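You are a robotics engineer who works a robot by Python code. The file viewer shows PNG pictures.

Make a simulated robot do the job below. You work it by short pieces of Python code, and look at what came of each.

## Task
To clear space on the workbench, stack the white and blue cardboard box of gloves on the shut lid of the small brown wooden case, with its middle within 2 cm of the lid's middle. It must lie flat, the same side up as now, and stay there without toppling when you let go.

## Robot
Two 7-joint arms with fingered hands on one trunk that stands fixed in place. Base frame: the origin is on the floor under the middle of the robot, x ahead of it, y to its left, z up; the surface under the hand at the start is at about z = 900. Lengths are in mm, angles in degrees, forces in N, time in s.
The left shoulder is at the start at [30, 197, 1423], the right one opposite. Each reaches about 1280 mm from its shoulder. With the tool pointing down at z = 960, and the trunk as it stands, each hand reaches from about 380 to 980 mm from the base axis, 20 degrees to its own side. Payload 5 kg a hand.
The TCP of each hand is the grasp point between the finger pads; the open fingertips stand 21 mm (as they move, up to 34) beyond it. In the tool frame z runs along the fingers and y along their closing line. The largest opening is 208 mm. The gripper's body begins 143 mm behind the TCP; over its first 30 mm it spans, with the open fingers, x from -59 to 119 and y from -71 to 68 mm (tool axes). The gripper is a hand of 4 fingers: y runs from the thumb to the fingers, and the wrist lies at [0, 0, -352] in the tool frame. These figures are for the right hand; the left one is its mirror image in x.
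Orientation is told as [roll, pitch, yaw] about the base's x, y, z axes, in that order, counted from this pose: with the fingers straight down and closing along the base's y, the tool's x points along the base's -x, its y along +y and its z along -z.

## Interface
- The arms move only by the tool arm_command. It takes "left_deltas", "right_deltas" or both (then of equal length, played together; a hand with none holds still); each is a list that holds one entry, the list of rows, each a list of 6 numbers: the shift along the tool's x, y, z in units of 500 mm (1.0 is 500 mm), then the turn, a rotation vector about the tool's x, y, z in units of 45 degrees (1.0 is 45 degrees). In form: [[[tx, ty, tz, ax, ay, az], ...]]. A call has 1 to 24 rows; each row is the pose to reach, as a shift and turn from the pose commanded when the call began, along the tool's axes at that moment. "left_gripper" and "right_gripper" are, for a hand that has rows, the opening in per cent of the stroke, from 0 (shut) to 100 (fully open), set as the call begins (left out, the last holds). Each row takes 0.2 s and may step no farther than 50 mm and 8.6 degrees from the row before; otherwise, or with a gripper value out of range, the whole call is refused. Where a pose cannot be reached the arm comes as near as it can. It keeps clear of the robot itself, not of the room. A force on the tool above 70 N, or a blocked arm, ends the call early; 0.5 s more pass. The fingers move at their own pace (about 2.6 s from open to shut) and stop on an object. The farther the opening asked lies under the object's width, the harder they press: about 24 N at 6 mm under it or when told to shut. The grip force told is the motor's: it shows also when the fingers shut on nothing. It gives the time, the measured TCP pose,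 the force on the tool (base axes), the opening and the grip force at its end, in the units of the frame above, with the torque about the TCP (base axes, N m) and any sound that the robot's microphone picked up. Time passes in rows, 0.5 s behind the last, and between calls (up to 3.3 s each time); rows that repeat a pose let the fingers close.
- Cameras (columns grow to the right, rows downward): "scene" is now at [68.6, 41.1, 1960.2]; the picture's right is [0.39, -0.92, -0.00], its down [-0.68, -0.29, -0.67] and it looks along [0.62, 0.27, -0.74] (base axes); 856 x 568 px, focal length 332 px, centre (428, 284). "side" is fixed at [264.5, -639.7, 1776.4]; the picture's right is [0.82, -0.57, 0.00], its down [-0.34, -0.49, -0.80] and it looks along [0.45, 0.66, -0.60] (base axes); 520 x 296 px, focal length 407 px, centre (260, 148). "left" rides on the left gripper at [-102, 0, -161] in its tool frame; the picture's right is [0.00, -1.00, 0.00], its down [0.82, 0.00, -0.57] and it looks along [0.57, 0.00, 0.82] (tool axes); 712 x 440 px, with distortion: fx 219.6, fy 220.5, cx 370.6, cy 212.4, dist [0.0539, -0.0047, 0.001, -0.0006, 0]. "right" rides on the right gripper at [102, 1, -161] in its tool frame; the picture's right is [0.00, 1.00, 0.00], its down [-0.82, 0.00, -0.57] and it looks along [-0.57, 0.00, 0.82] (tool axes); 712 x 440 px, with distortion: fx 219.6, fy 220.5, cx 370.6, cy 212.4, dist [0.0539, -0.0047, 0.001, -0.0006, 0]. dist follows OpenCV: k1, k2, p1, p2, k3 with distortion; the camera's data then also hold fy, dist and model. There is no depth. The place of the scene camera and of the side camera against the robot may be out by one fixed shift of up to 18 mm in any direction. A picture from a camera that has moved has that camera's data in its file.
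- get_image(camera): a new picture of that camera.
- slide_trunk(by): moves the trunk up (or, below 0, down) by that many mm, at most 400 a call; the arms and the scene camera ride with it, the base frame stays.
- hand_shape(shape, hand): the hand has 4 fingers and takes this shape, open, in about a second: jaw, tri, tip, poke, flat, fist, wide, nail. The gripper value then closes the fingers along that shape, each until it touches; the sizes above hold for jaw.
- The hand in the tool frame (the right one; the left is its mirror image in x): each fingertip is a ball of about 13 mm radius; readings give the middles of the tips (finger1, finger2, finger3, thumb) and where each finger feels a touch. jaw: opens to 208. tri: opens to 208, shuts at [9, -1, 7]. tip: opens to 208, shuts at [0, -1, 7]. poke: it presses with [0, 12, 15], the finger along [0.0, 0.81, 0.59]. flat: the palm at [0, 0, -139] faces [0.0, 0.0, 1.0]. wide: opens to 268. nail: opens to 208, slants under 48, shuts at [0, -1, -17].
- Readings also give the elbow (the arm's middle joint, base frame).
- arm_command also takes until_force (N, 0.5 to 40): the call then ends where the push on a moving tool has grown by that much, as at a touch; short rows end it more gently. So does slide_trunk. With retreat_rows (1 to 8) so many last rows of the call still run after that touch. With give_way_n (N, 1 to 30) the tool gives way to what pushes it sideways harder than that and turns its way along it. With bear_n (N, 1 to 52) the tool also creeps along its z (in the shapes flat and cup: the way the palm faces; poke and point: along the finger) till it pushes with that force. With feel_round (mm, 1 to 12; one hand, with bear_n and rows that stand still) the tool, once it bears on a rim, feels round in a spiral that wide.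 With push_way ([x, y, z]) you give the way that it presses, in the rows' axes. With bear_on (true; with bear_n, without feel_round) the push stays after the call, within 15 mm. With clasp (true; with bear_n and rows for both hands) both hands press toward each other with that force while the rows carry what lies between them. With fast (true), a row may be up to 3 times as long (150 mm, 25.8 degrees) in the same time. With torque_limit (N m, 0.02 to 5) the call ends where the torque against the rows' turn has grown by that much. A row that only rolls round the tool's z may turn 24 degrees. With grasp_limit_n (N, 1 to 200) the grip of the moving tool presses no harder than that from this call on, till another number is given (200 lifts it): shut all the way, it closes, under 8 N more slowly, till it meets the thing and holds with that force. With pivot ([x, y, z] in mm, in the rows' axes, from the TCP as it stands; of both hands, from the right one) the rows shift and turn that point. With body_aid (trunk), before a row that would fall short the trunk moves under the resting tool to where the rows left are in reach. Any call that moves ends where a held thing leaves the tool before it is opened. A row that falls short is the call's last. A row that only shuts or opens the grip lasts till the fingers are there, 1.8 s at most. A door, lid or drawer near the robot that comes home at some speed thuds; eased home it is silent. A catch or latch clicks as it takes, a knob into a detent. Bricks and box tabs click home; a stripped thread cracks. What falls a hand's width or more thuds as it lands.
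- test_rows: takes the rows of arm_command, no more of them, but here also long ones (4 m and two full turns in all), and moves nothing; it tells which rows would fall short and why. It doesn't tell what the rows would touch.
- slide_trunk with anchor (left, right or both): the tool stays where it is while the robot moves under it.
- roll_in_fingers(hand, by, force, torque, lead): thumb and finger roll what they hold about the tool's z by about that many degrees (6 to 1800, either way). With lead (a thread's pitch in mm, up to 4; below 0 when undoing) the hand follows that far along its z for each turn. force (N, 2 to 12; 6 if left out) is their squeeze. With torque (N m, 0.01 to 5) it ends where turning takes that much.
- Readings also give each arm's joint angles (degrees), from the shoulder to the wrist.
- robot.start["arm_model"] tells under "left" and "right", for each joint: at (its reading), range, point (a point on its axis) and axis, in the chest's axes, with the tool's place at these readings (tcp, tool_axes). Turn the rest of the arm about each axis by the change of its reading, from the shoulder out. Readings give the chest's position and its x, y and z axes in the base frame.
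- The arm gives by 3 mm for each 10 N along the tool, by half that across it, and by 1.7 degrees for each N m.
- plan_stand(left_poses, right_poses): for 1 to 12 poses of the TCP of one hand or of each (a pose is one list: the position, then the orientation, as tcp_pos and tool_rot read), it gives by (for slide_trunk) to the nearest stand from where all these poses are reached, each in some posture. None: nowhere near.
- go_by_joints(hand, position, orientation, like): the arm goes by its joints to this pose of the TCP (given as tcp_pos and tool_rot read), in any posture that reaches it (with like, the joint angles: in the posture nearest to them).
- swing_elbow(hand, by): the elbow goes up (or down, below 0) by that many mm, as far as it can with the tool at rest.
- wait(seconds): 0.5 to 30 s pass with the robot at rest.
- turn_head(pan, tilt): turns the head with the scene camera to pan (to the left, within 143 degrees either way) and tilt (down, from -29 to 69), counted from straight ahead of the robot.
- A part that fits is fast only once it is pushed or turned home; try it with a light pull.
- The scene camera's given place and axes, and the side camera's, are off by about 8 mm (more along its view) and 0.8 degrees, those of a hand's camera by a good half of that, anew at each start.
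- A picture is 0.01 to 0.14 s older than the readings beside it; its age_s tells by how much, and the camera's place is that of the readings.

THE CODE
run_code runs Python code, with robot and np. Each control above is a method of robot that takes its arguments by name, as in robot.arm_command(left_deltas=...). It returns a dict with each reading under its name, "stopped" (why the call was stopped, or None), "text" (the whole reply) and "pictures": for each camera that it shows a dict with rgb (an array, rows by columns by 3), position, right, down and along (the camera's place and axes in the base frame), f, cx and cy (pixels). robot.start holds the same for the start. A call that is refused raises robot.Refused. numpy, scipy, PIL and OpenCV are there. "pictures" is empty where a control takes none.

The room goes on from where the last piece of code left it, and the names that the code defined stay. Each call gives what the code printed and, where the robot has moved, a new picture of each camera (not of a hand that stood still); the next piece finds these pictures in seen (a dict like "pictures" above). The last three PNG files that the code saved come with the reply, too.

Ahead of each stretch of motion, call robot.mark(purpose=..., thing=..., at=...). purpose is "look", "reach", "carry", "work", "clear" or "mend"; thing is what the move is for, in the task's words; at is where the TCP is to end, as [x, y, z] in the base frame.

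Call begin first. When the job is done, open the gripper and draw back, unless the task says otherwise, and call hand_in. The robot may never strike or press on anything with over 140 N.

Request:
begin()

```text
The code runs in /workdir/runs/start0.
clock: 0.0
left_tcp_pos: [617.7, 402.9, 1220.5]
left_tool_rot: [-0.1, 0.1, 0.0]
left_wrist_force: [0.5, 0.3, 0.7]
left_ft_torque: [-0.02, 0.0, 0.01]
left_grip_width: 207.9
left_grip_force: 0.0
left_shape: jaw
left_fingertips: [[-37.5, 117.3, 8.5], [0.2, 117.2, 7.6], [37.0, 117.3, 8.2], [-0.4, -120.0, 6.5]]
left_joint angles: [10.0, 20.8, -4.2, 104.0, -22.8, 52.4, 89.7]
left_elbow: [235.3, 382.4, 1815.0]
right_tcp_pos: [741.6, -135.9, 1135.5]
right_tool_rot: [0.0, 0.1, 0.1]
right_wrist_force: [-0.4, 0.2, 0.8]
right_ft_torque: [0.01, 0.03, -0.04]
right_grip_width: 208.0
right_grip_force: 0.0
right_shape: jaw
right_fingertips: [[37.2, 115.8, 9.0], [0.0, 115.2, 8.5], [-37.3, 115.7, 9.2], [0.3, -119.0, 6.0]]
right_joint angles: [-14.6, 43.9, -12.0, 90.3, -15.5, 49.3, -73.8]
right_elbow: [384.8, -228.1, 1748.1]
trunk travel left (down, up): [-275.0, 215.0]
chest position: [6.4, 1.8, 1421.0]
chest axes: [[1.0, 0.0, -0.0041], [0.0, 1.0, -0.0011], [0.0041, 0.0011, 1.0]]
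head pan, tilt: [23.2, 47.5]
at 0 s; pictures: scene, right, left, side
```

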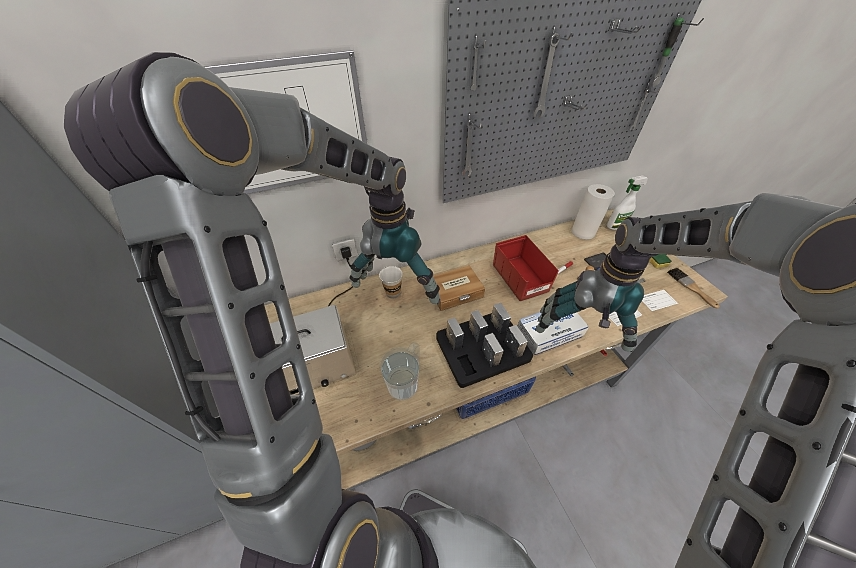

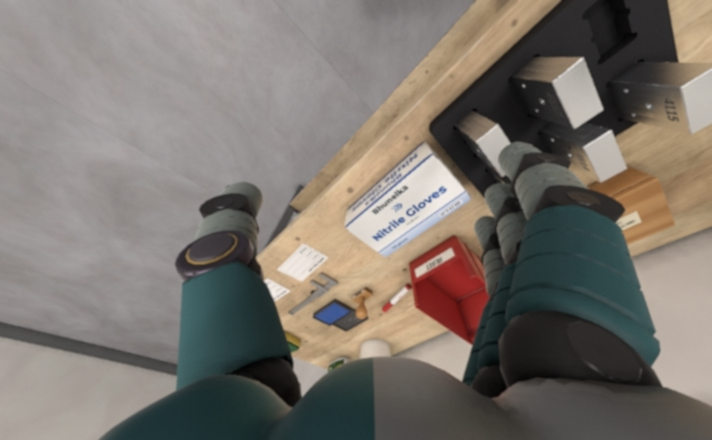

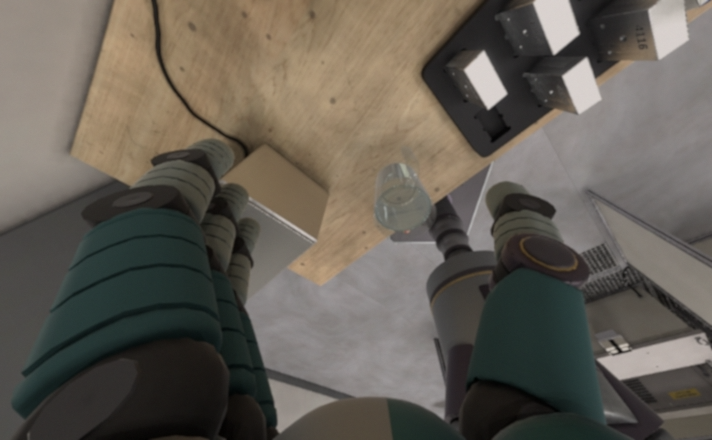

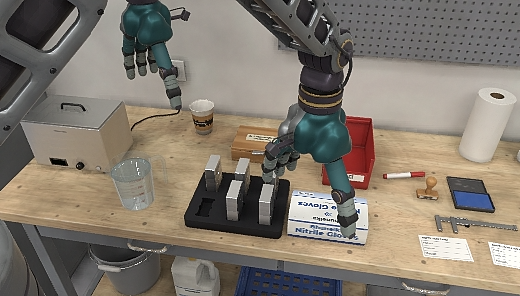

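```python
from PIL import Image
import cv2
P=robot.start['pictures']
for k,v in P.items():
    print(k,{a:(np.round(b,4).tolist() if not isinstance(b,(str,dict)) else b) for a,b in v.items() if a!='rgb'})
def crop(p,box,s,name):
    im=Image.fromarray(p['rgb']).crop(box)
    im=im.resize((im.width*s,im.height*s),Image.BICUBIC); im.save(name)
crop(P['scene'],(420,230,640,400),5,'a.png')
crop(P['side'],(200,100,400,260),6,'b.png')
crop(P['right'],(320,100,700,300),3,'c.png')
print(robot.start.keys())
print(robot.start['arm_model'])
```

```text
scene {'position': [68.6, 41.1, 1960.2], 'right': [0.3946, -0.9189, -0.0006], 'down': [-0.6806, -0.2918, -0.6721], 'along': [0.6174, 0.2656, -0.7405], 'f': 332.5, 'cx': 428.0, 'cy': 284.0, 'age_s': 0.05}
right {'position': [635.1, -134.8, 1294.7], 'right': [0.0043, 1.0, -0.0014], 'down': [0.8213, -0.0028, 0.5705], 'along': [0.5705, -0.0035, -0.8213], 'f': 219.6, 'cx': 370.6, 'cy': 212.4, 'fy': 220.5, 'dist': [0.0539, -0.0047, 0.001, -0.0006, 0.0], 'model': 'radial', 'age_s': 0.02}
left {'position': [720.6, 403.1, 1381.4], 'right': [0.0045, -1.0, 0.0021], 'down': [-0.8186, -0.0025, 0.5744], 'along': [-0.5744, -0.0043, -0.8186], 'f': 219.6, 'cx': 370.6, 'cy': 212.4, 'fy': 220.5, 'dist': [0.0539, -0.0047, 0.001, -0.0006, 0.0], 'model': 'radial', 'age_s': 0.022}
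side {'position': [264.5, -639.7, 1776.4], 'right': [0.8241, -0.5664, 0.0], 'down': [-0.339, -0.4932, -0.8011], 'along': [0.4538, 0.6602, -0.5985], 'f': 406.6, 'cx': 260.0, 'cy': 148.0, 'age_s': 0.035}
dict_keys(['stopped', 'text', 'clock', 'left_tcp_pos', 'left_tool_rot', 'left_wrist_force', 'left_ft_torque', 'left_grip_width', 'left_grip_force', 'left_shape', 'left_fingertips', 'left_joint angles', 'left_elbow', 'right_tcp_pos', 'right_tool_rot', 'right_wrist_force', 'right_ft_torque', 'right_grip_width', 'right_grip_force', 'right_shape', 'right_fingertips', 'right_joint angles', 'right_elbow', 'trunk travel left (down, up)', 'chest position', 'chest axes', 'head pan, tilt', 'pictures', 'arm_model'])
{'left': {'at': [9.97, 20.78, -4.23, 103.96, -22.82, 52.43, 89.68], 'range': [[-129.0, 129.0], [-84.0, 118.0], [-147.0, 147.0], [2.0, 147.0], [-164.0, 164.0], [-115.0, 115.0], [-172.0, 172.0]], 'point': [[24.8, 134.5, -165.2], [24.2, 195.4, 2.0], [73.8, 249.5, 125.3], [228.7, 380.2, 395.4], [365.2, 397.7, 341.7], [604.6, 399.2, 160.3], [605.1, 399.3, 90.4]], 'axis': [[-0.0039, 0.3419, 0.9397], [-0.1717, 0.9256, -0.3375], [-0.3459, -0.3774, -0.8591], [-0.2393, 0.9208, -0.3081], [-0.797, -0.0051, 0.604], [-0.0056, 1.0, 0.001], [-0.0072, -0.001, 1.0]], 'slides': [False, False, False, False, False, False, False], 'tcp': [607.1, 399.6, -191.8], 'tool_axes': [[-1.0, 0.0, -0.0072], [0.0, 1.0, 0.0011], [0.0072, 0.001, -1.0]]}, 'right': {'at': [-14.6, 43.94, -11.99, 90.32, -15.47, 49.31, -73.83], 'range': [[-129.0, 129.0], [-84.0, 118.0], [-147.0, 147.0], [2.0, 147.0], [-164.0, 164.0], [-115.0, 115.0], [-172.0, 172.0]], 'point': [[24.8, -137.2, -165.5], [24.2, -198.4, 1.6], [120.1, -210.3, 107.7], [375.7, -229.1, 327.5], [508.2, -202.7, 267.9], [728.3, -139.1, 73.7], [728.8, -139.0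, 3.7]], 'axis': [[0.0039, 0.3439, -0.939], [-0.2535, 0.9087, 0.3317], [0.6684, -0.0834, 0.7391], [-0.1028, 0.9738, 0.2028], [0.7329, 0.2119, -0.6465], [-0.2784, 0.9605, -0.0008], [0.0072, 0.0013, -1.0]], 'slides': [False, False, False, False, False, False, False], 'tcp': [730.9, -138.6, -278.4], 'tool_axes': [[-1.0, 0.0001, -0.0072], [0.0001, 1.0, 0.0013], [0.0072, 0.0013, -1.0]]}}
at 0 s; pictures: a.png, b.png, c.png
```

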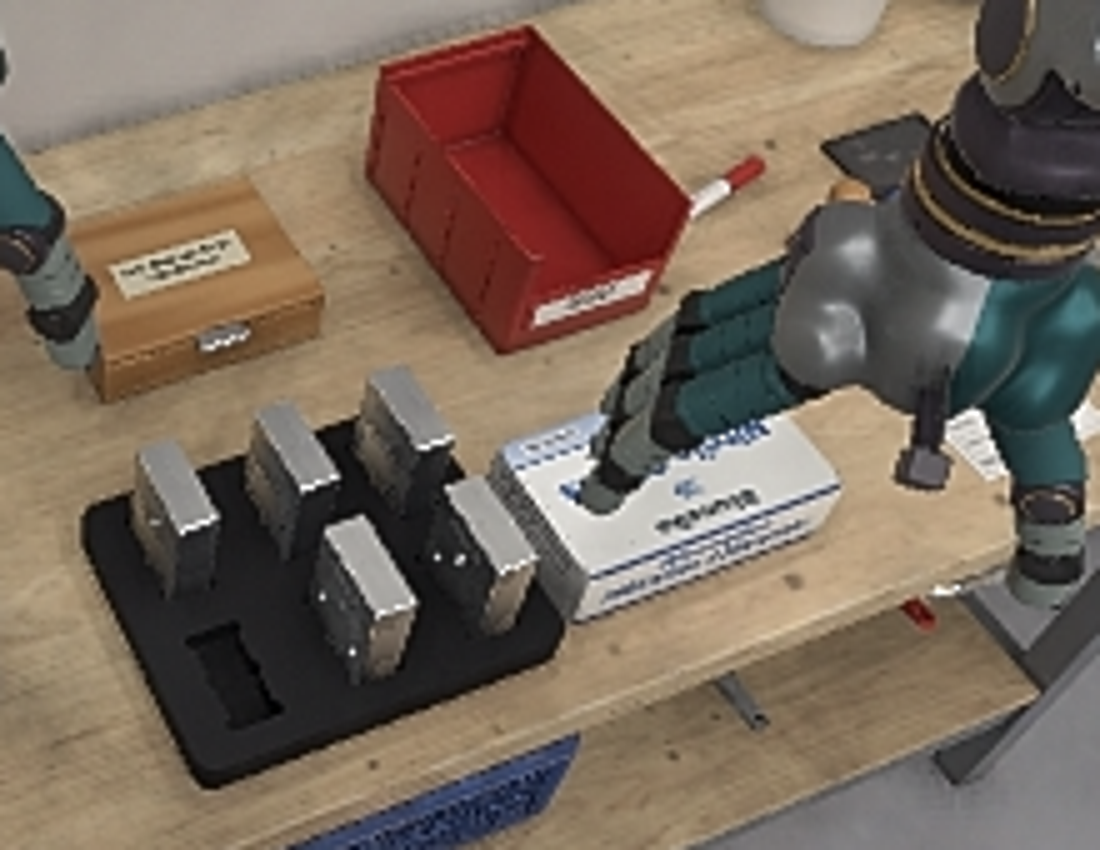

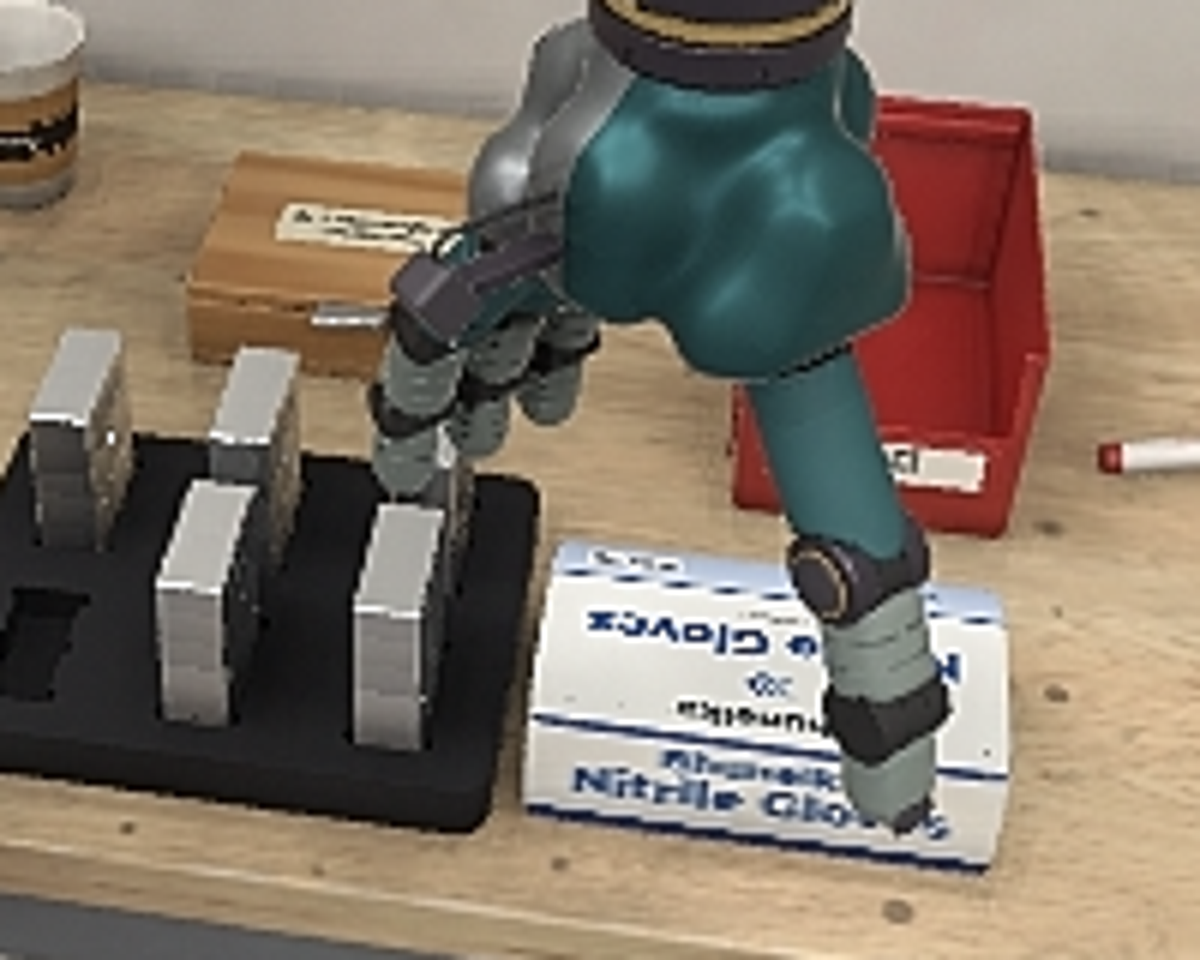

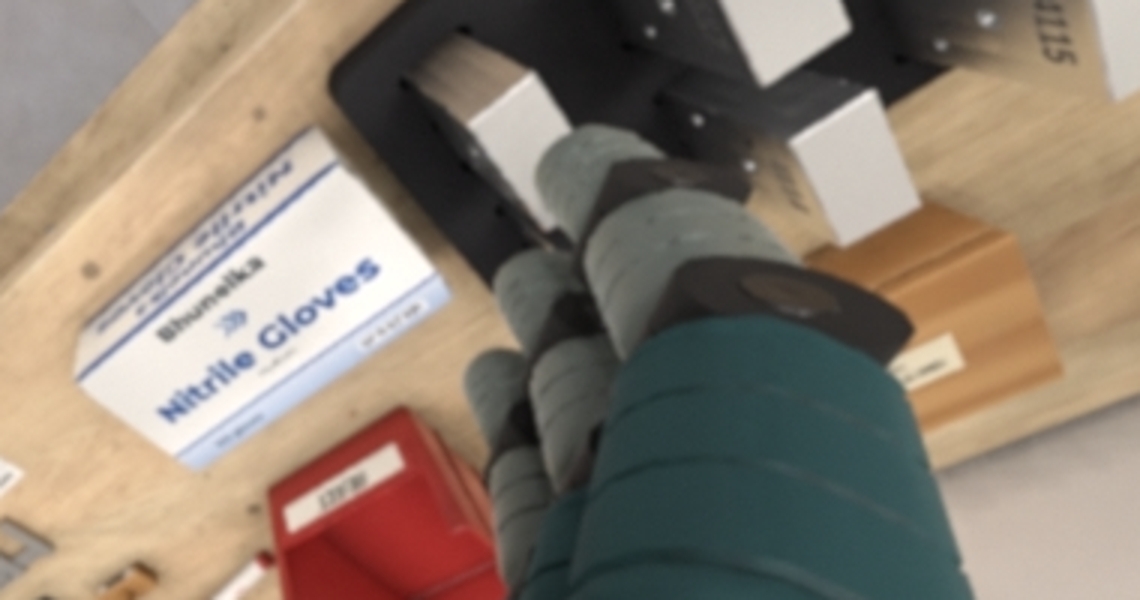

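```python
from scipy.spatial.transform import Rotation as Ro
from scipy.optimize import least_squares
def KD(p):
    K=np.array([[p['f'],0,p['cx']],[0,p.get('fy',p['f']),p['cy']],[0,0,1.]])
    return K,np.array(p.get('dist',[0,0,0,0,0]),float)
def Rc(p): return np.array([p['right'],p['down'],p['along']],float)
def ray(p,uv):
    K,D=KD(p); n=cv2.undistortPoints(np.array([[uv]],float),K,D)[0,0]
    d=Rc(p).T@np.array([n[0],n[1],1]); return np.array(p['position'],float),d/np.linalg.norm(d)
def proj(p,X):
    K,D=KD(p); X=np.atleast_2d(np.array(X,float)); c=(X-np.array(p['position']))@Rc(p).T
    return cv2.projectPoints(c,np.zeros(3),np.zeros(3),K,D)[0][:,0]
def onz(p,uv,z):
    o,d=ray(p,uv); return o+d*(z-o[2])/d[2]
def tri(obs):
    A=np.zeros((3,3));b=np.zeros(3);rs=[]
    for p,uv in obs:
        o,d=ray(p,uv);M=np.eye(3)-np.outer(d,d);A+=M;b+=M@o;rs.append((o,M))
    X=np.linalg.solve(A,b); return X,[round(float(np.linalg.norm(M@(X-o))),1) for o,M in rs]
S=lambda x,y:(P['scene'],(420+x/5,230+y/5))
D_=lambda x,y:(P['side'],(200+x/6,100+y/6))
H=lambda x,y:(P['right'],(320+x/3,100+y/3))
pts={'FLt':[S(588,578),D_(531,717),H(338,162)],'FRt':[S(840,484),D_(1010,777),H(77,379)],'BLt':[S(503,446),D_(560,543),H(453,297)],'BRt':[D_(1000,592),H(198,472)],
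'FLb':[S(578,622),D_(525,812),H(316,126)],'FRb':[S(823,533),D_(988,872),H(80,330)],
'cFLt':[S(103,365),D_(188,285),H(1012,234)],'cBLt':[D_(240,153),H(1063,375)],'cFLb':[S(105,402),D_(193,360)],
'redFLb':[S(503,353),D_(735,503),H(408,408)],'redFRb':[S(648,305),D_(1003,535),H(268,490)]}
for k,o in pts.items():
    X,e=tri(o); print(k,X.round(1),e, tri(o[:2])[0].round(1))
for z in (945,955,965):
    print(z,[onz(*S(*q),z).round() for q in [(246,178),(325,290),(103,365)]],[onz(*D_(*q),z).round() for q in [(240,153),(188,285)]],[onz(*H(*q),z).round() for q in [(1063,375),(1012,234)]])
```

```text
FLt [752.8 -58.1 989. ] [11.1, 11.0, 12.2] [759.6 -62.5 983.1]
FRt [ 909.2 -199.8  970.5] [19.7, 3.7, 20.5] [ 903.9 -209.8  987.6]
BLt [827.9  16.2 996. ] [14.8, 10.2, 11.6] [838.   15.  989.8]
BRt [1015.  -100.4  936.3] [3.6, 3.6] [1015.  -100.4  936.3]
FLb [750.5 -61.9 936.7] [13.0, 14.0, 15.0] [755.8 -68.6 931.4]
FRb [ 902.1 -204.4  921.1] [20.4, 6.1, 21.1] [ 896.1 -215.7  938.1]
cFLt [805.5 308.9 970.9] [13.5, 5.9, 7.7] [808.3 309.9 973.4]
cBLt [907.9 428.3 947.8] [2.0, 2.0] [907.9 428.3 947.8]
cFLb [809.5 307.6 923.6] [12.0, 12.0] [809.5 307.6 923.6]
redFLb [962.6  37.9 935.7] [17.8, 9.5, 16.6] [972.4  33.9 934. ]
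redFRb [1068.8  -53.5  922.4] [21.5, 5.8, 21.3] [1068.6  -62.7  934.4]
945 [array([1085.,  283.,  945.]), array([986., 183., 945.]), array([842., 320., 945.])] [array([913., 434., 945.]), array([816., 335., 945.])] [array([908., 431., 945.]), array([810., 335., 945.])]
955 [array([1075.,  281.,  955.]), array([977., 181., 955.]), array([834., 317., 955.])] [array([905., 421., 955.]), array([809., 324., 955.])] [array([900., 415., 955.]), array([805., 322., 955.])]
965 [array([1065.,  279.,  965.]), array([968., 180., 965.]), array([827., 315., 965.])] [array([897., 408., 965.]), array([802., 312., 965.])] [array([892., 399., 965.]), array([800., 308., 965.])]
at 0 s; pictures: none, as the robot has not moved
```

```python
from PIL import ImageDraw
R0=np.diag([-1.,1,-1])
def Rtool(rpy): return Ro.from_euler('xyz',rpy,degrees=True).as_matrix()@R0
def tips(r,h): return np.array(r[h+'_tcp_pos'])+np.array(r[h+'_fingertips'])@Rtool(r[h+'_tool_rot']).T
def over(p,box,s,name,X=None,rad=None,lines=None):
    im=Image.fromarray(p['rgb']).crop(box); im=im.resize((im.width*s,im.height*s),Image.BICUBIC)
    d=ImageDraw.Draw(im)
    if X is not None:
        for x,uv in zip(X,proj(p,X)):
            r=3 if rad is None else rad*p['f']/((x-np.array(p['position']))@np.array(p['along']))*s
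            u,v=(uv[0]-box[0])*s,(uv[1]-box[1])*s
            d.ellipse([u-r,v-r,u+r,v+r],outline=(255,0,255))
    for L in (lines or []):
        L=np.array(L,float); Q=np.vstack([np.linspace(L[i],L[i+1],10) for i in range(len(L)-1)])
        uv=(proj(p,Q)-np.array(box[:2]))*s
        d.line([tuple(a) for a in uv],fill=(0,255,0))
    im.save(name)
T=np.vstack([tips(robot.start,'right'),tips(robot.start,'left')])
print(T.round(1))
over(P['scene'],(335,240,655,370),5,'a.png',T,13)
over(P['side'],(110,40,390,260),5,'b.png',T,13)
over(P['right'],(170,110,600,330),3,'c.png',T[:4],13)
```

```text
[[ 704.2  -20.2 1126.6]
 [ 741.4  -20.7 1127. ]
 [ 778.7  -20.1 1126.2]
 [ 741.5 -254.9 1129.5]
 [ 655.2  520.2 1211.7]
 [ 617.5  520.1 1212.7]
 [ 580.7  520.2 1212.2]
 [ 618.1  282.9 1214.2]]
at 0 s; pictures: a.png, b.png, c.png
```

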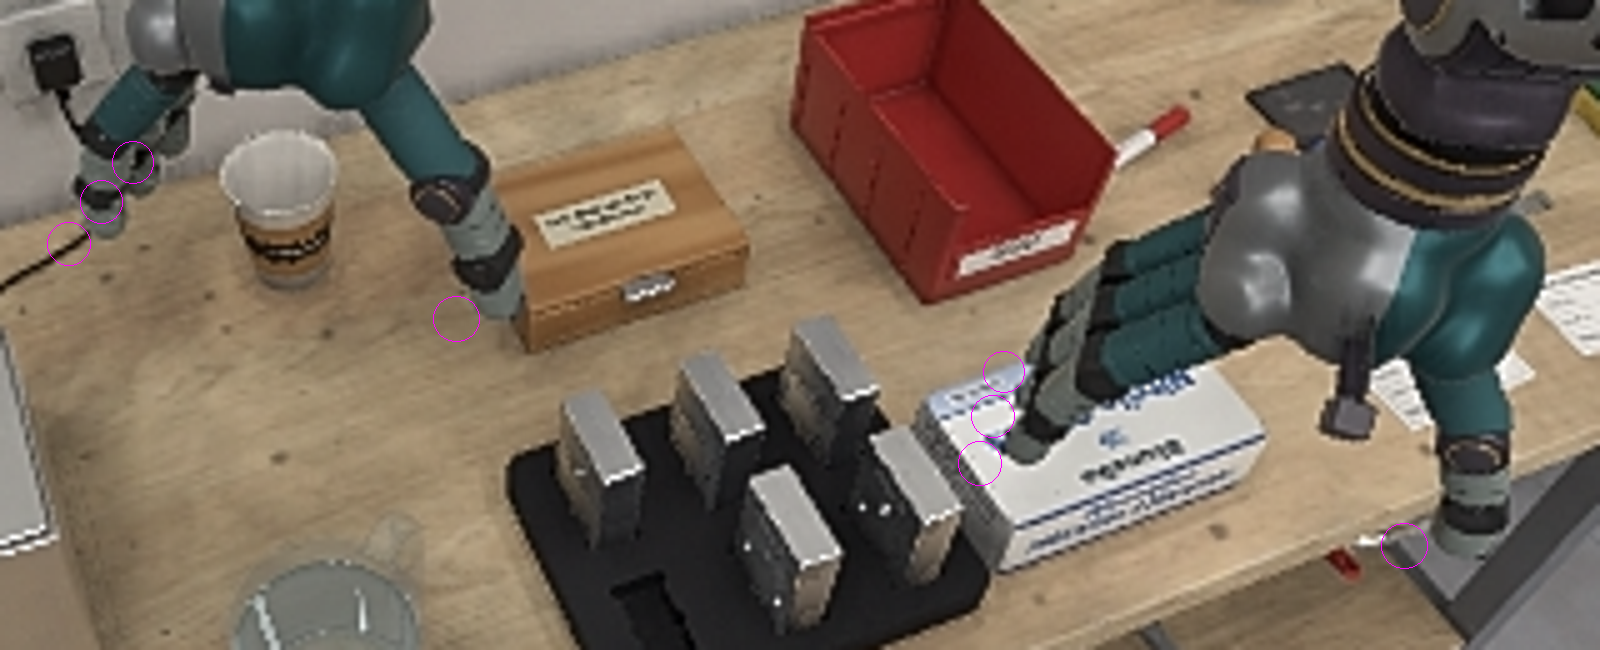

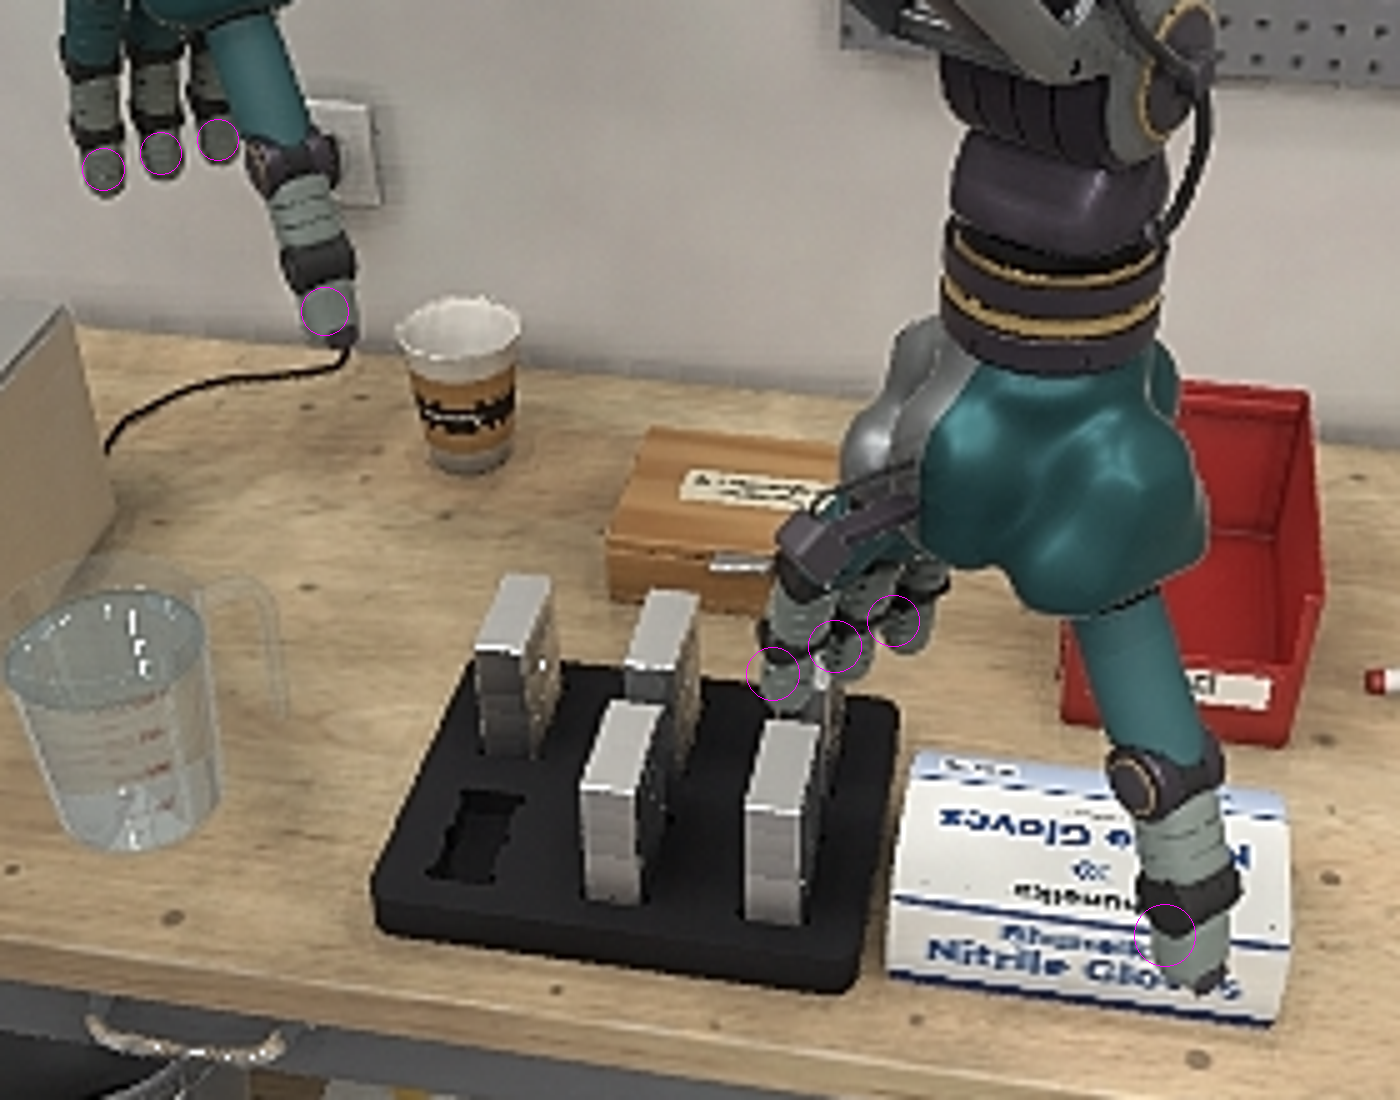

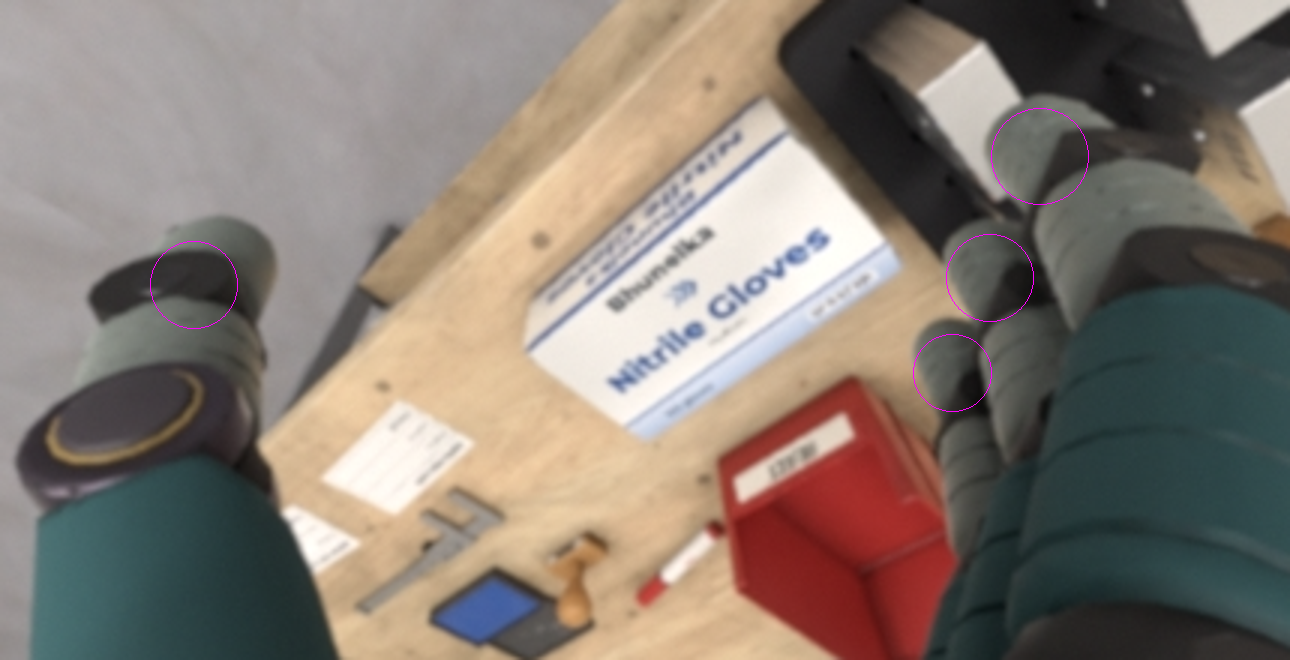

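```python
crop(P['right'],(412,0,712,250),4,'a.png')
crop(P['left'],(412,0,712,250),4,'b.png')
crop(P['scene'],(425,255,505,320),14,'c.png')
```

```text
at 0 s; pictures: a.png, b.png, c.png
```

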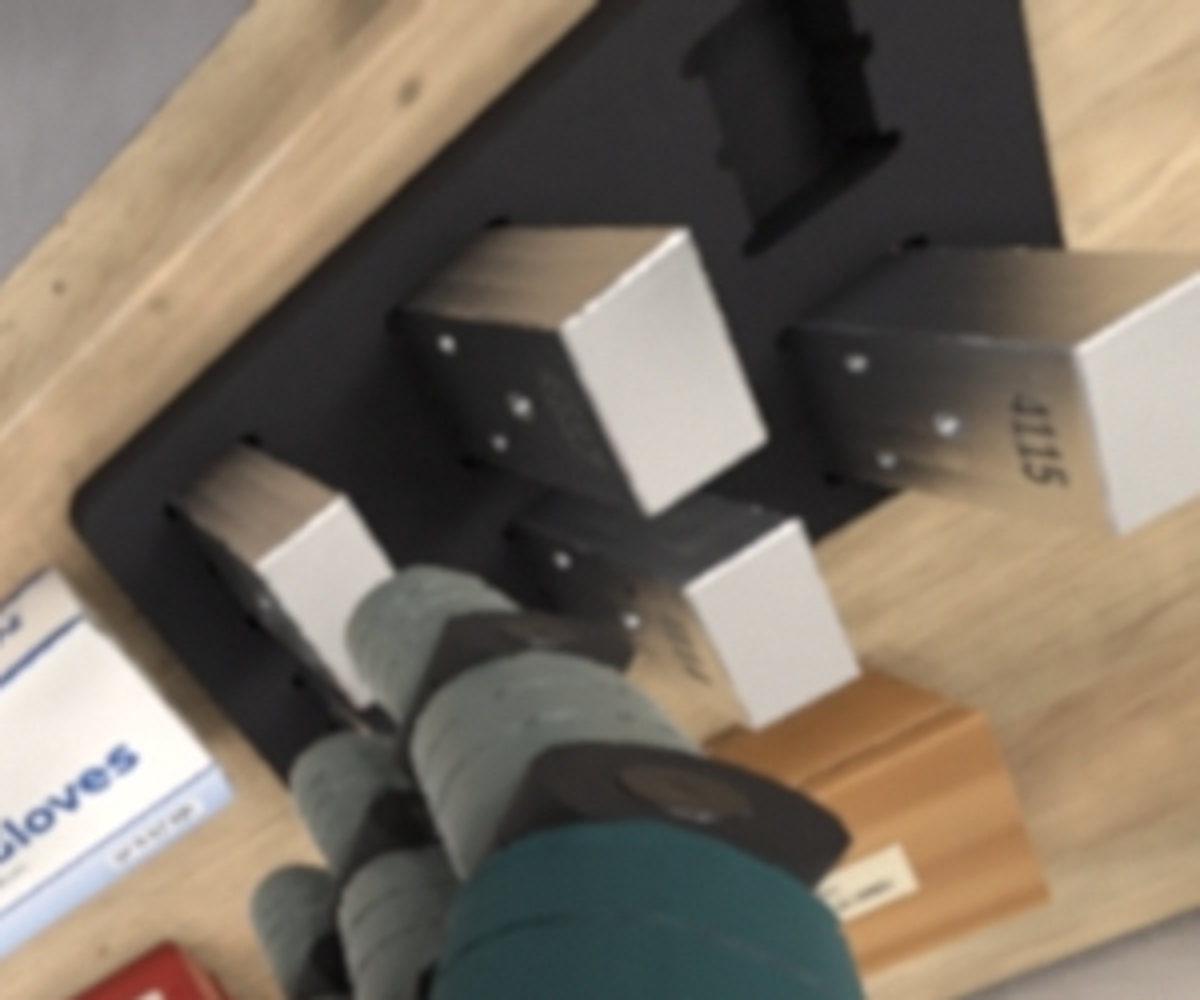

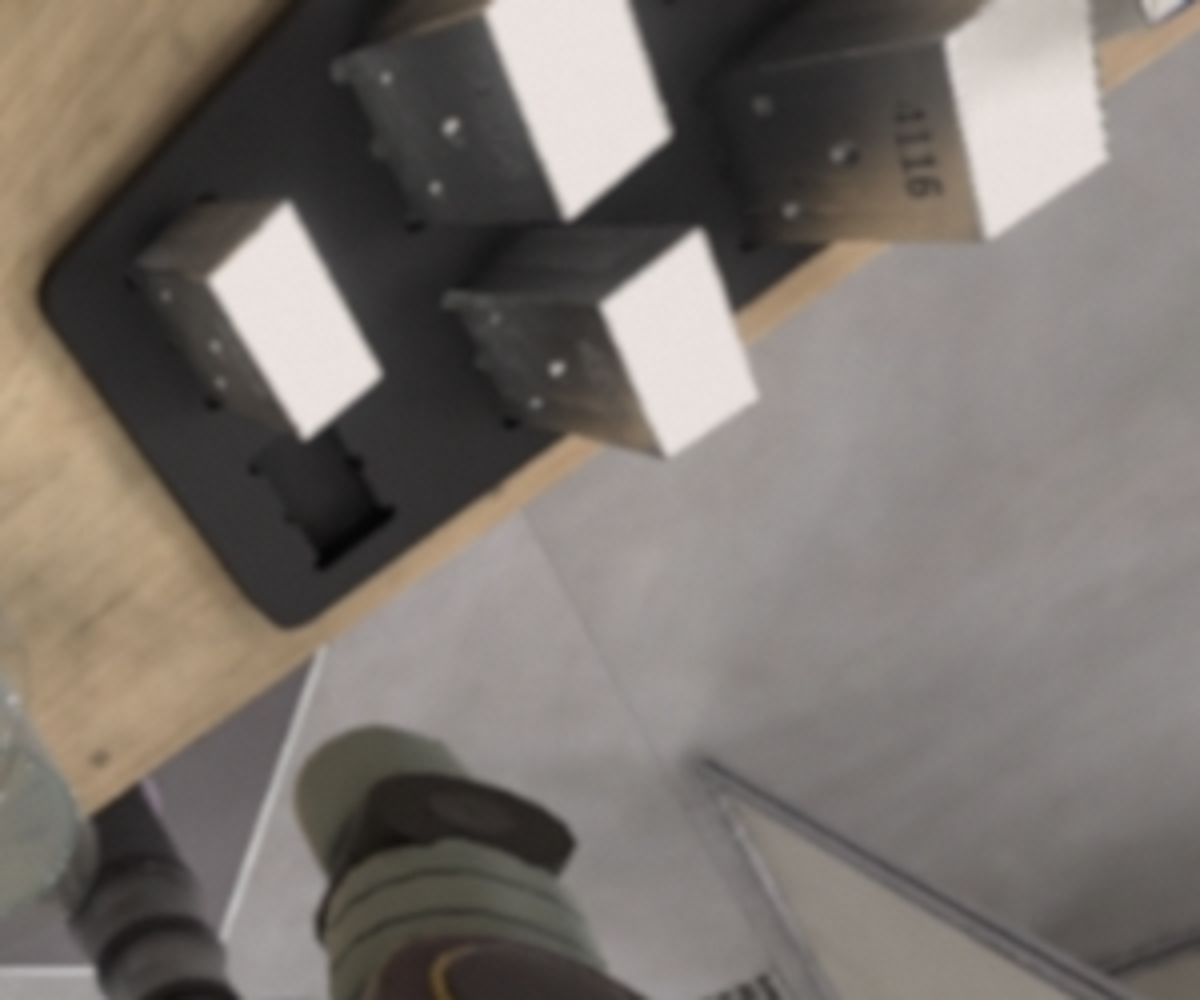

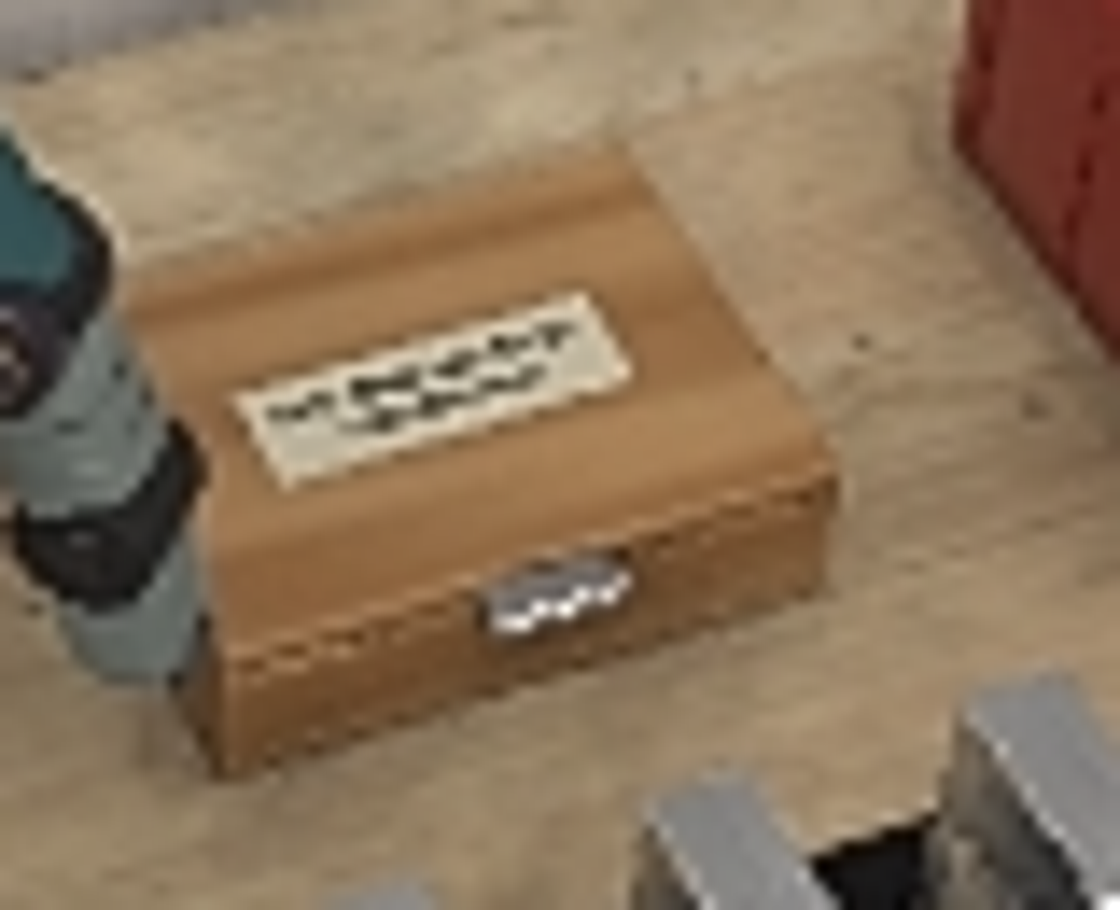

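```python
s=lambda x,y:('scene',(420+x/5,230+y/5)); s2=lambda x,y:('scene',(425+x/14,255+y/14)); s3=lambda x,y:('scene',(335+x/5,240+y/5))
d=lambda x,y:('side',(200+x/6,100+y/6)); d2=lambda x,y:('side',(110+x/5,40+y/5))
h=lambda x,y:('right',(320+x/3,100+y/3)); h2=lambda x,y:('right',(412+x/4,y/4)); l2=lambda x,y:('left',(412+x/4,y/4))
free={ # group: 't' table, 'b' block top
'A_BL':('b',[s(136,452),d(66,330),l2(208,280)]),'A_BR':('b',[s(173,441),d(122,332),l2(288,199),h2(1120,535)]),
'A_FR':('b',[s(219,520),d(88,422),l2(385,374),h2(1076,350)]),'A_FL':('b',[s(183,533),d(30,418),l2(305,442)]),
'B_BL':('b',[s(255,412),d(240,348),l2(485,12),h2(862,673)]),'B_BR':('b',[s(291,401),d(298,352),h2(757,729)]),
'B_FR':('b',[s(340,480),d(270,445),l2(675,133),h2(686,587)]),'B_FL':('b',[s(303,492),d(211,440),l2(568,222),h2(797,518)]),
'E_BL':('b',[s(325,528),d(193,481),l2(601,305),h2(768,437)]),'E_BR':('b',[s(364,514),d(257,486),l2(699,227),h2(649,517)]),
'E_FR':('b',[s(417,605),d(224,592),l2(760,397),h2(560,326)]),'E_FL':('b',[s(378,619),d(158,585),l2(668,460),h2(686,227)]),
'F_BL':('b',[s(446,487),d(379,504),l2(944,38)]),'F_FR':('b',[s(538,560),d(422,614),l2(1110,158),h2(257,565)]),'F_FL':('b',[s(500,574),d(355,607),l2(986,241),h2(342,494)]),
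'K1':('t',[s(793,581),d(898,911),h(91,270)]),'K2':('t',[d(560,863),h(259,114)]),'K3':('t',[s(373,765),d(127,827),h2(408,93)]),
'K4':('t',[d2(173,917),l2(99,758)]),
'rFL':('t',[s(503,353),d(735,503),h(408,408)]),
'labBL':('c',[s2(232,397),d(290,203),h2(920,885)]),'labFL':('c',[s2(287,492),d(274,238),h2(902,843)])}
# cuboid corners: (a: +back, b: +left, top)
boxo={(-1,1,1):[s(588,578),d(531,717),h(338,162)],(-1,-1,1):[s(840,484),d(1010,777),h(77,379)],(1,1,1):[s(503,446),d(560,543),h(453,297)],(1,-1,1):[d(1000,592),h(198,472)],
(-1,1,0):[s(578,622),d(525,812),h(316,126)],(-1,-1,0):[s(823,533),d(988,872),h(80,330)]}
caseo={(-1,1,1):[s2(222,650),d(188,280),h2(985,715)],(1,1,1):[d(240,153),h2(1052,900)],(1,-1,1):[s2(622,140)],(-1,-1,1):[s2(838,455)],(-1,1,0):[s2(225,785),d(193,360),h2(870,668)],(-1,-1,0):[s2(822,590)]}
ctrl=[(T[0],[s3(1027,443),d2(787,686)]),(T[1],[d2(846,657)]),(T[2],[d2(906,629)]),(T[3],[s3(1463,535),d2(1190,958)]),
(T[4],[s3(168,136),d2(219,143)]),(T[5],[s3(137,176),d2(163,158)]),(T[6],[s3(104,218),d2(106,175)]),(T[7],[s3(497,298),d2(329,317)])]
cams=['scene','side','right','left']
def adj(p,v):
    q=dict(p); Rm=Ro.from_rotvec(np.radians(v[3:6])).as_matrix(); M=Rc(p)@Rm.T
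    q['position']=np.array(p['position'])+v[:3]; q['right'],q['down'],q['along']=M; return q
def corner(c,k,z0):
    a=np.radians(c[2]); u=np.array([np.cos(a),np.sin(a)]); w=np.array([-u[1],u[0]])
    xy=c[:2]+u*k[0]*c[3]/2+w*k[1]*c[4]/2; return np.array([*xy,z0+k[2]*c[5]])
names=list(free)
x0=np.r_[np.zeros(24),900,1000,[860,-100,48,115,210,55],[930,300,48,130,190,55]]
for n in names: x0=np.r_[x0,tri([(P[c],uv) for c,uv in free[n][1]])[0][:2]]
def res(x,verbose=False):
    C={c:adj(P[c],x[6*i:6*i+6]) for i,c in enumerate(cams)}; r=[]
    for i,c in enumerate(cams):
        sp,sr=(12,.6) if i<2 else (3.5,.4)
        r+=list(x[6*i:6*i+3]/sp)+list(x[6*i+3:6*i+6]/sr)
    z0,zb=x[24:26]; bx=x[26:32]; cs=x[32:38]
    r.append((z0-900)/10)
    def add(X,obs,sg,nm):
        for c,uv in obs:
            e=proj(C[c],X)[0]-uv; r.extend(e/sg)
            if verbose and np.linalg.norm(e)>1: print(nm,c,e.round(1))
    for i,n in enumerate(names):
        add([*x[38+2*i:40+2*i],{'t':z0,'b':zb,'c':z0+cs[5]}[free[n][0]]],free[n][1],.6,n)
    for k,o in boxo.items(): add(corner(bx,k,z0),o,.7,('box',k))
    for k,o in caseo.items(): add(corner(cs,k,z0),o,.7,('case',k))
    for X,o in ctrl: add(X,o,1.,'tip')
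    return np.array(r)
sol=least_squares(res,x0,loss='soft_l1'); x=sol.x; res(x,True)
np.set_printoptions(suppress=True,linewidth=150)
print(x[:24].reshape(4,6).round(2)); print('z0,zb',x[24:26].round(1)); print('box',x[26:32].round(1)); print('case',x[32:38].round(1))
print(np.sqrt(np.diag(np.linalg.inv(sol.jac.T@sol.jac)))[24:38].round(1))
for i,n in enumerate(names): print(n,x[38+2*i:40+2*i].round())
C0={c:adj(P[c],x[6*i:6*i+6]) for i,c in enumerate(cams)}; X0=x.copy()
```

```text
('box', (-1, -1, 1)) scene [1.  0.2]
('box', (-1, 1, 0)) scene [-1.6  0.4]
('box', (-1, -1, 0)) scene [-1.4 -0.2]
('box', (-1, -1, 0)) right [ 1.4 -0.2]
('case', (-1, 1, 0)) scene [-0.4 -1.1]
('case', (-1, 1, 0)) right [-1.4 -0.3]
tip side [-0.2 -1.6]
[[  2.54   5.   -12.69   0.46   0.74   0.92]
 [  1.74  15.75  -4.44   0.07   0.15  -0.22]
 [  1.88  -2.91   6.83  -0.01  -0.1    0.27]
 [ -0.6   -1.13  -0.83  -0.3    0.09   0.26]]
z0,zb [ 898.9 1011.9]
box [878.1 -72.3  45.  117.7 209.9  61.2]
case [928.2 320.7  45.1 136.  188.3  51. ]
[2.8 2.  2.5 1.9 0.3 1.7 1.6 1.8 3.  2.9 0.5 2.6 2.7 1.9]
A_BL [702. 269.]
A_BR [723. 249.]
A_FR [673. 198.]
A_FL [651. 219.]
B_BL [766. 206.]
B_BR [787. 186.]
B_FR [737. 135.]
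B_FL [716. 155.]
E_BL [693. 133.]
E_BR [714. 112.]
E_FR [663.  62.]
E_FL [643.  82.]
F_BL [756.  69.]
F_FR [727.  -1.]
F_FL [706.  19.]
K1 [ 861. -180.]
K2 [755. -74.]
K3 [606.  56.]
K4 [451. 231.]
rFL [985.  65.]
labBL [902. 373.]
labFL [877. 349.]
at 0 s; pictures: none, as the robot has not moved
```

```python
U=np.array([1,1,0])/2**.5; W=np.array([-1,1,0])/2**.5; Z=np.array([0,0,1.])
uw=lambda X:np.array([X@U,X@W,X[2]]).round()
for nm,(c,uv),z in [('back edge',s(30,153),899),('back edge',s(440,35),899),('back edge side',d(90,82),899),('back edge side',d(1100,178),899),('front',s(600,712),899),('cup',s3(290,268),899),('trayFR',d(490,822),899),('trayBR top',d(538,485),930)]:
    print(nm,uw(onz(C0[c],uv,z)))
for nm,o in {'bin BR top':[s(528,25),d(1030,108)],'bin FR top':[s(692,200),d(1048,352)],'cup rim':[s3(280,175),d2(460,332)]}.items():
    X,e=tri([(C0[c],uv) for c,uv in o]); print(nm,uw(X),e)
print('box',uw(np.array([878.1,-72.3,960])),'case',uw(np.array([928.2,320.7,950])))
def Rg(tilt,yaw=-45):  # wrist leans toward the tool's +x, about the closing line
    return Ro.from_euler('z',yaw,degrees=True).as_matrix()@Ro.from_euler('y',-tilt,degrees=True).as_matrix()@R0
def rpy(R): return Ro.from_matrix(R@R0.T).as_euler('xyz',degrees=True)
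for hand in ('left','right'):
  for t in (0,8,12,15):
    R=Rg(t); ps=[list(map(float,[*p,*rpy(R)])) for p in [(878,-72,1080),(878,-72,955),(900,130,1130),(928,321,1080),(928,321,1006)]]
    try: r=robot.plan_stand(**{hand+'_poses':ps}); print(hand,t,R[:,2].round(2),r['text'])
    except robot.Refused as e: print(hand,t,e)
```

```text
back edge [1097. -380.  899.]
back edge [1104. -804.  899.]
back edge side [1091. -198.  899.]
back edge side [1092. -861.  899.]
front [ 446. -549.  899.]
cup [ 965. -184.  899.]
trayFR [ 500. -552.  899.]
trayBR top [ 702. -548.  930.]
bin BR top [ 975. -794. 1017.] [1.3, 1.3]
bin FR top [ 743. -794. 1020.] [0.2, 0.2]
cup rim [ 974. -189. 1001.] [0.2, 0.2]
box [ 570. -672.  960.] case [ 883. -430.  950.]
left 0 [ 0.  0. -1.] by: None
left 8 [ 0.1  -0.1  -0.99] by: None
left 12 [ 0.15 -0.15 -0.98] by: 0.0
left 15 [ 0.18 -0.18 -0.97] by: 0.0
right 0 [ 0.  0. -1.] by: None
right 8 [ 0.1  -0.1  -0.99] by: None
right 12 [ 0.15 -0.15 -0.98] by: None
right 15 [ 0.18 -0.18 -0.97] by: None
at 0 s; pictures: scene, side
```

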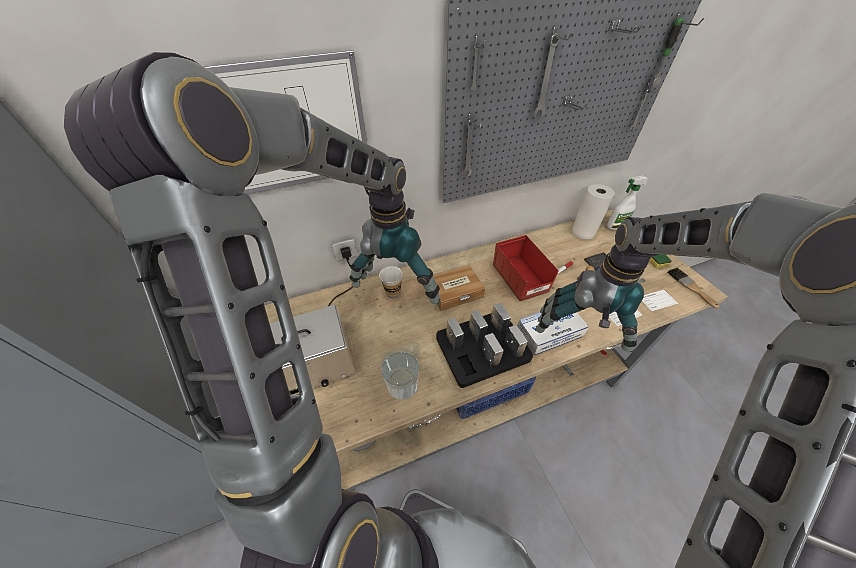

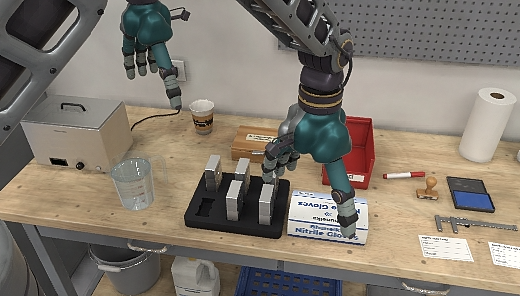

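```python
from scipy.spatial.transform import Slerp
from scipy.interpolate import CubicSpline, PchipInterpolator
cmd={hh:(np.array(robot.start[hh+'_tcp_pos'],float),Rtool(robot.start[hh+'_tool_rot'])) for hh in('left','right')}
def rows(hand,poses):
    p0,R_=cmd[hand]
    return [[[*map(float,R_.T@(p-p0)/500),*map(float,np.degrees(Ro.from_matrix(R_.T@R).as_rotvec())/45)] for p,R in poses]]
def ease(n,a=.25,b=.25):
    t=(np.arange(n)+.5)/n; v=np.minimum(1,np.minimum(t/a if a else 9,(1-t)/b if b else 9)); return np.cumsum(v)/v.sum()
def bez(cp,m=400):
    from math import comb
    cp=np.array(cp,float);k=len(cp)-1;t=np.linspace(0,1,m)[:,None]
    return sum(comb(k,i)*t**i*(1-t)**(k-i)*cp[i] for i in range(k+1))
def along(Q,Ra,Rb,n,a=.25,b=.25,rend=1.):
    L=np.r_[0,np.cumsum(np.linalg.norm(np.diff(Q,axis=0),axis=1))]; sl=Slerp([0,1],Ro.from_matrix([Ra,Rb]))
    return [(np.array([np.interp(f*L[-1],L,Q[:,j]) for j in range(3)]),sl(min(1,f/rend)).as_matrix()) for f in ease(n,a,b)]
RG=Rg(15); zt=RG[:,2]
grasp=np.array([878.1,-72.3,935])-21*zt
pre=grasp+np.array([0,0,95])
pl,Rl=cmd['left']; pr,Rr=cmd['right']
LP=along(bez([pl,(740,170,1220),pre+np.array([-15,15,130]),pre]),Rl,RG,18,rend=.85)
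RP=along(bez([pr,(690,-440,1160)]),Rr,Rr,11); RP+= [RP[-1]]*(18-len(RP))
print(np.array([p for p,_ in LP]).round()); print(np.linalg.norm(np.diff([p for p,_ in LP],axis=0),axis=1).round())
print(robot.test_rows(left_deltas=rows('left',LP+[(grasp,RG)]),right_deltas=rows('right',RP+[RP[-1]]))['text'])
place=grasp+np.array([928.2-878.1,320.7+72.3,51])
print(robot.test_rows(left_deltas=rows('left',[(pre+np.array([0,300,150]),RG),(place+np.array([0,0,110]),RG),(place,RG),(place+np.array([15,0,0]),RG)]))['text'])
```

```text
[[ 620.  399. 1220.]
 [ 627.  386. 1220.]
 [ 638.  364. 1220.]
 [ 654.  334. 1219.]
 [ 675.  295. 1217.]
 [ 695.  256. 1214.]
 [ 716.  217. 1210.]
 [ 736.  179. 1205.]
 [ 757.  140. 1198.]
 [ 777.  102. 1189.]
 [ 797.   65. 1177.]
 [ 817.   29. 1162.]
 [ 836.   -6. 1143.]
 [ 854.  -37. 1117.]
 [ 865.  -56. 1091.]
 [ 871.  -65. 1069.]
 [ 874.  -68. 1055.]
 [ 874.  -68. 1050.]]
[15. 24. 34. 44. 44. 44. 44. 44. 44. 44. 44. 44. 44. 34. 24. 15.  5.]
every row is in reach
left fingertips at the last pose, as now bent (base frame): [[982.0, -14.0, 960.0], [957.0, 11.0, 951.0], [932.0, 36.0, 941.0], [789.0, -156.0, 952.0]]
right fingertips at the last pose, as now bent (base frame): [[650.0, -325.0, 1152.0], [687.0, -325.0, 1152.0], [724.0, -325.0, 1152.0], [687.0, -560.0, 1155.0]]
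every row is in reach
left fingertips at the last pose, as now bent (base frame): [[1047.0, 379.0, 1012.0], [1022.0, 404.0, 1002.0], [997.0, 429.0, 993.0], [854.0, 237.0, 1004.0]]
at 0 s; pictures: scene, side
```

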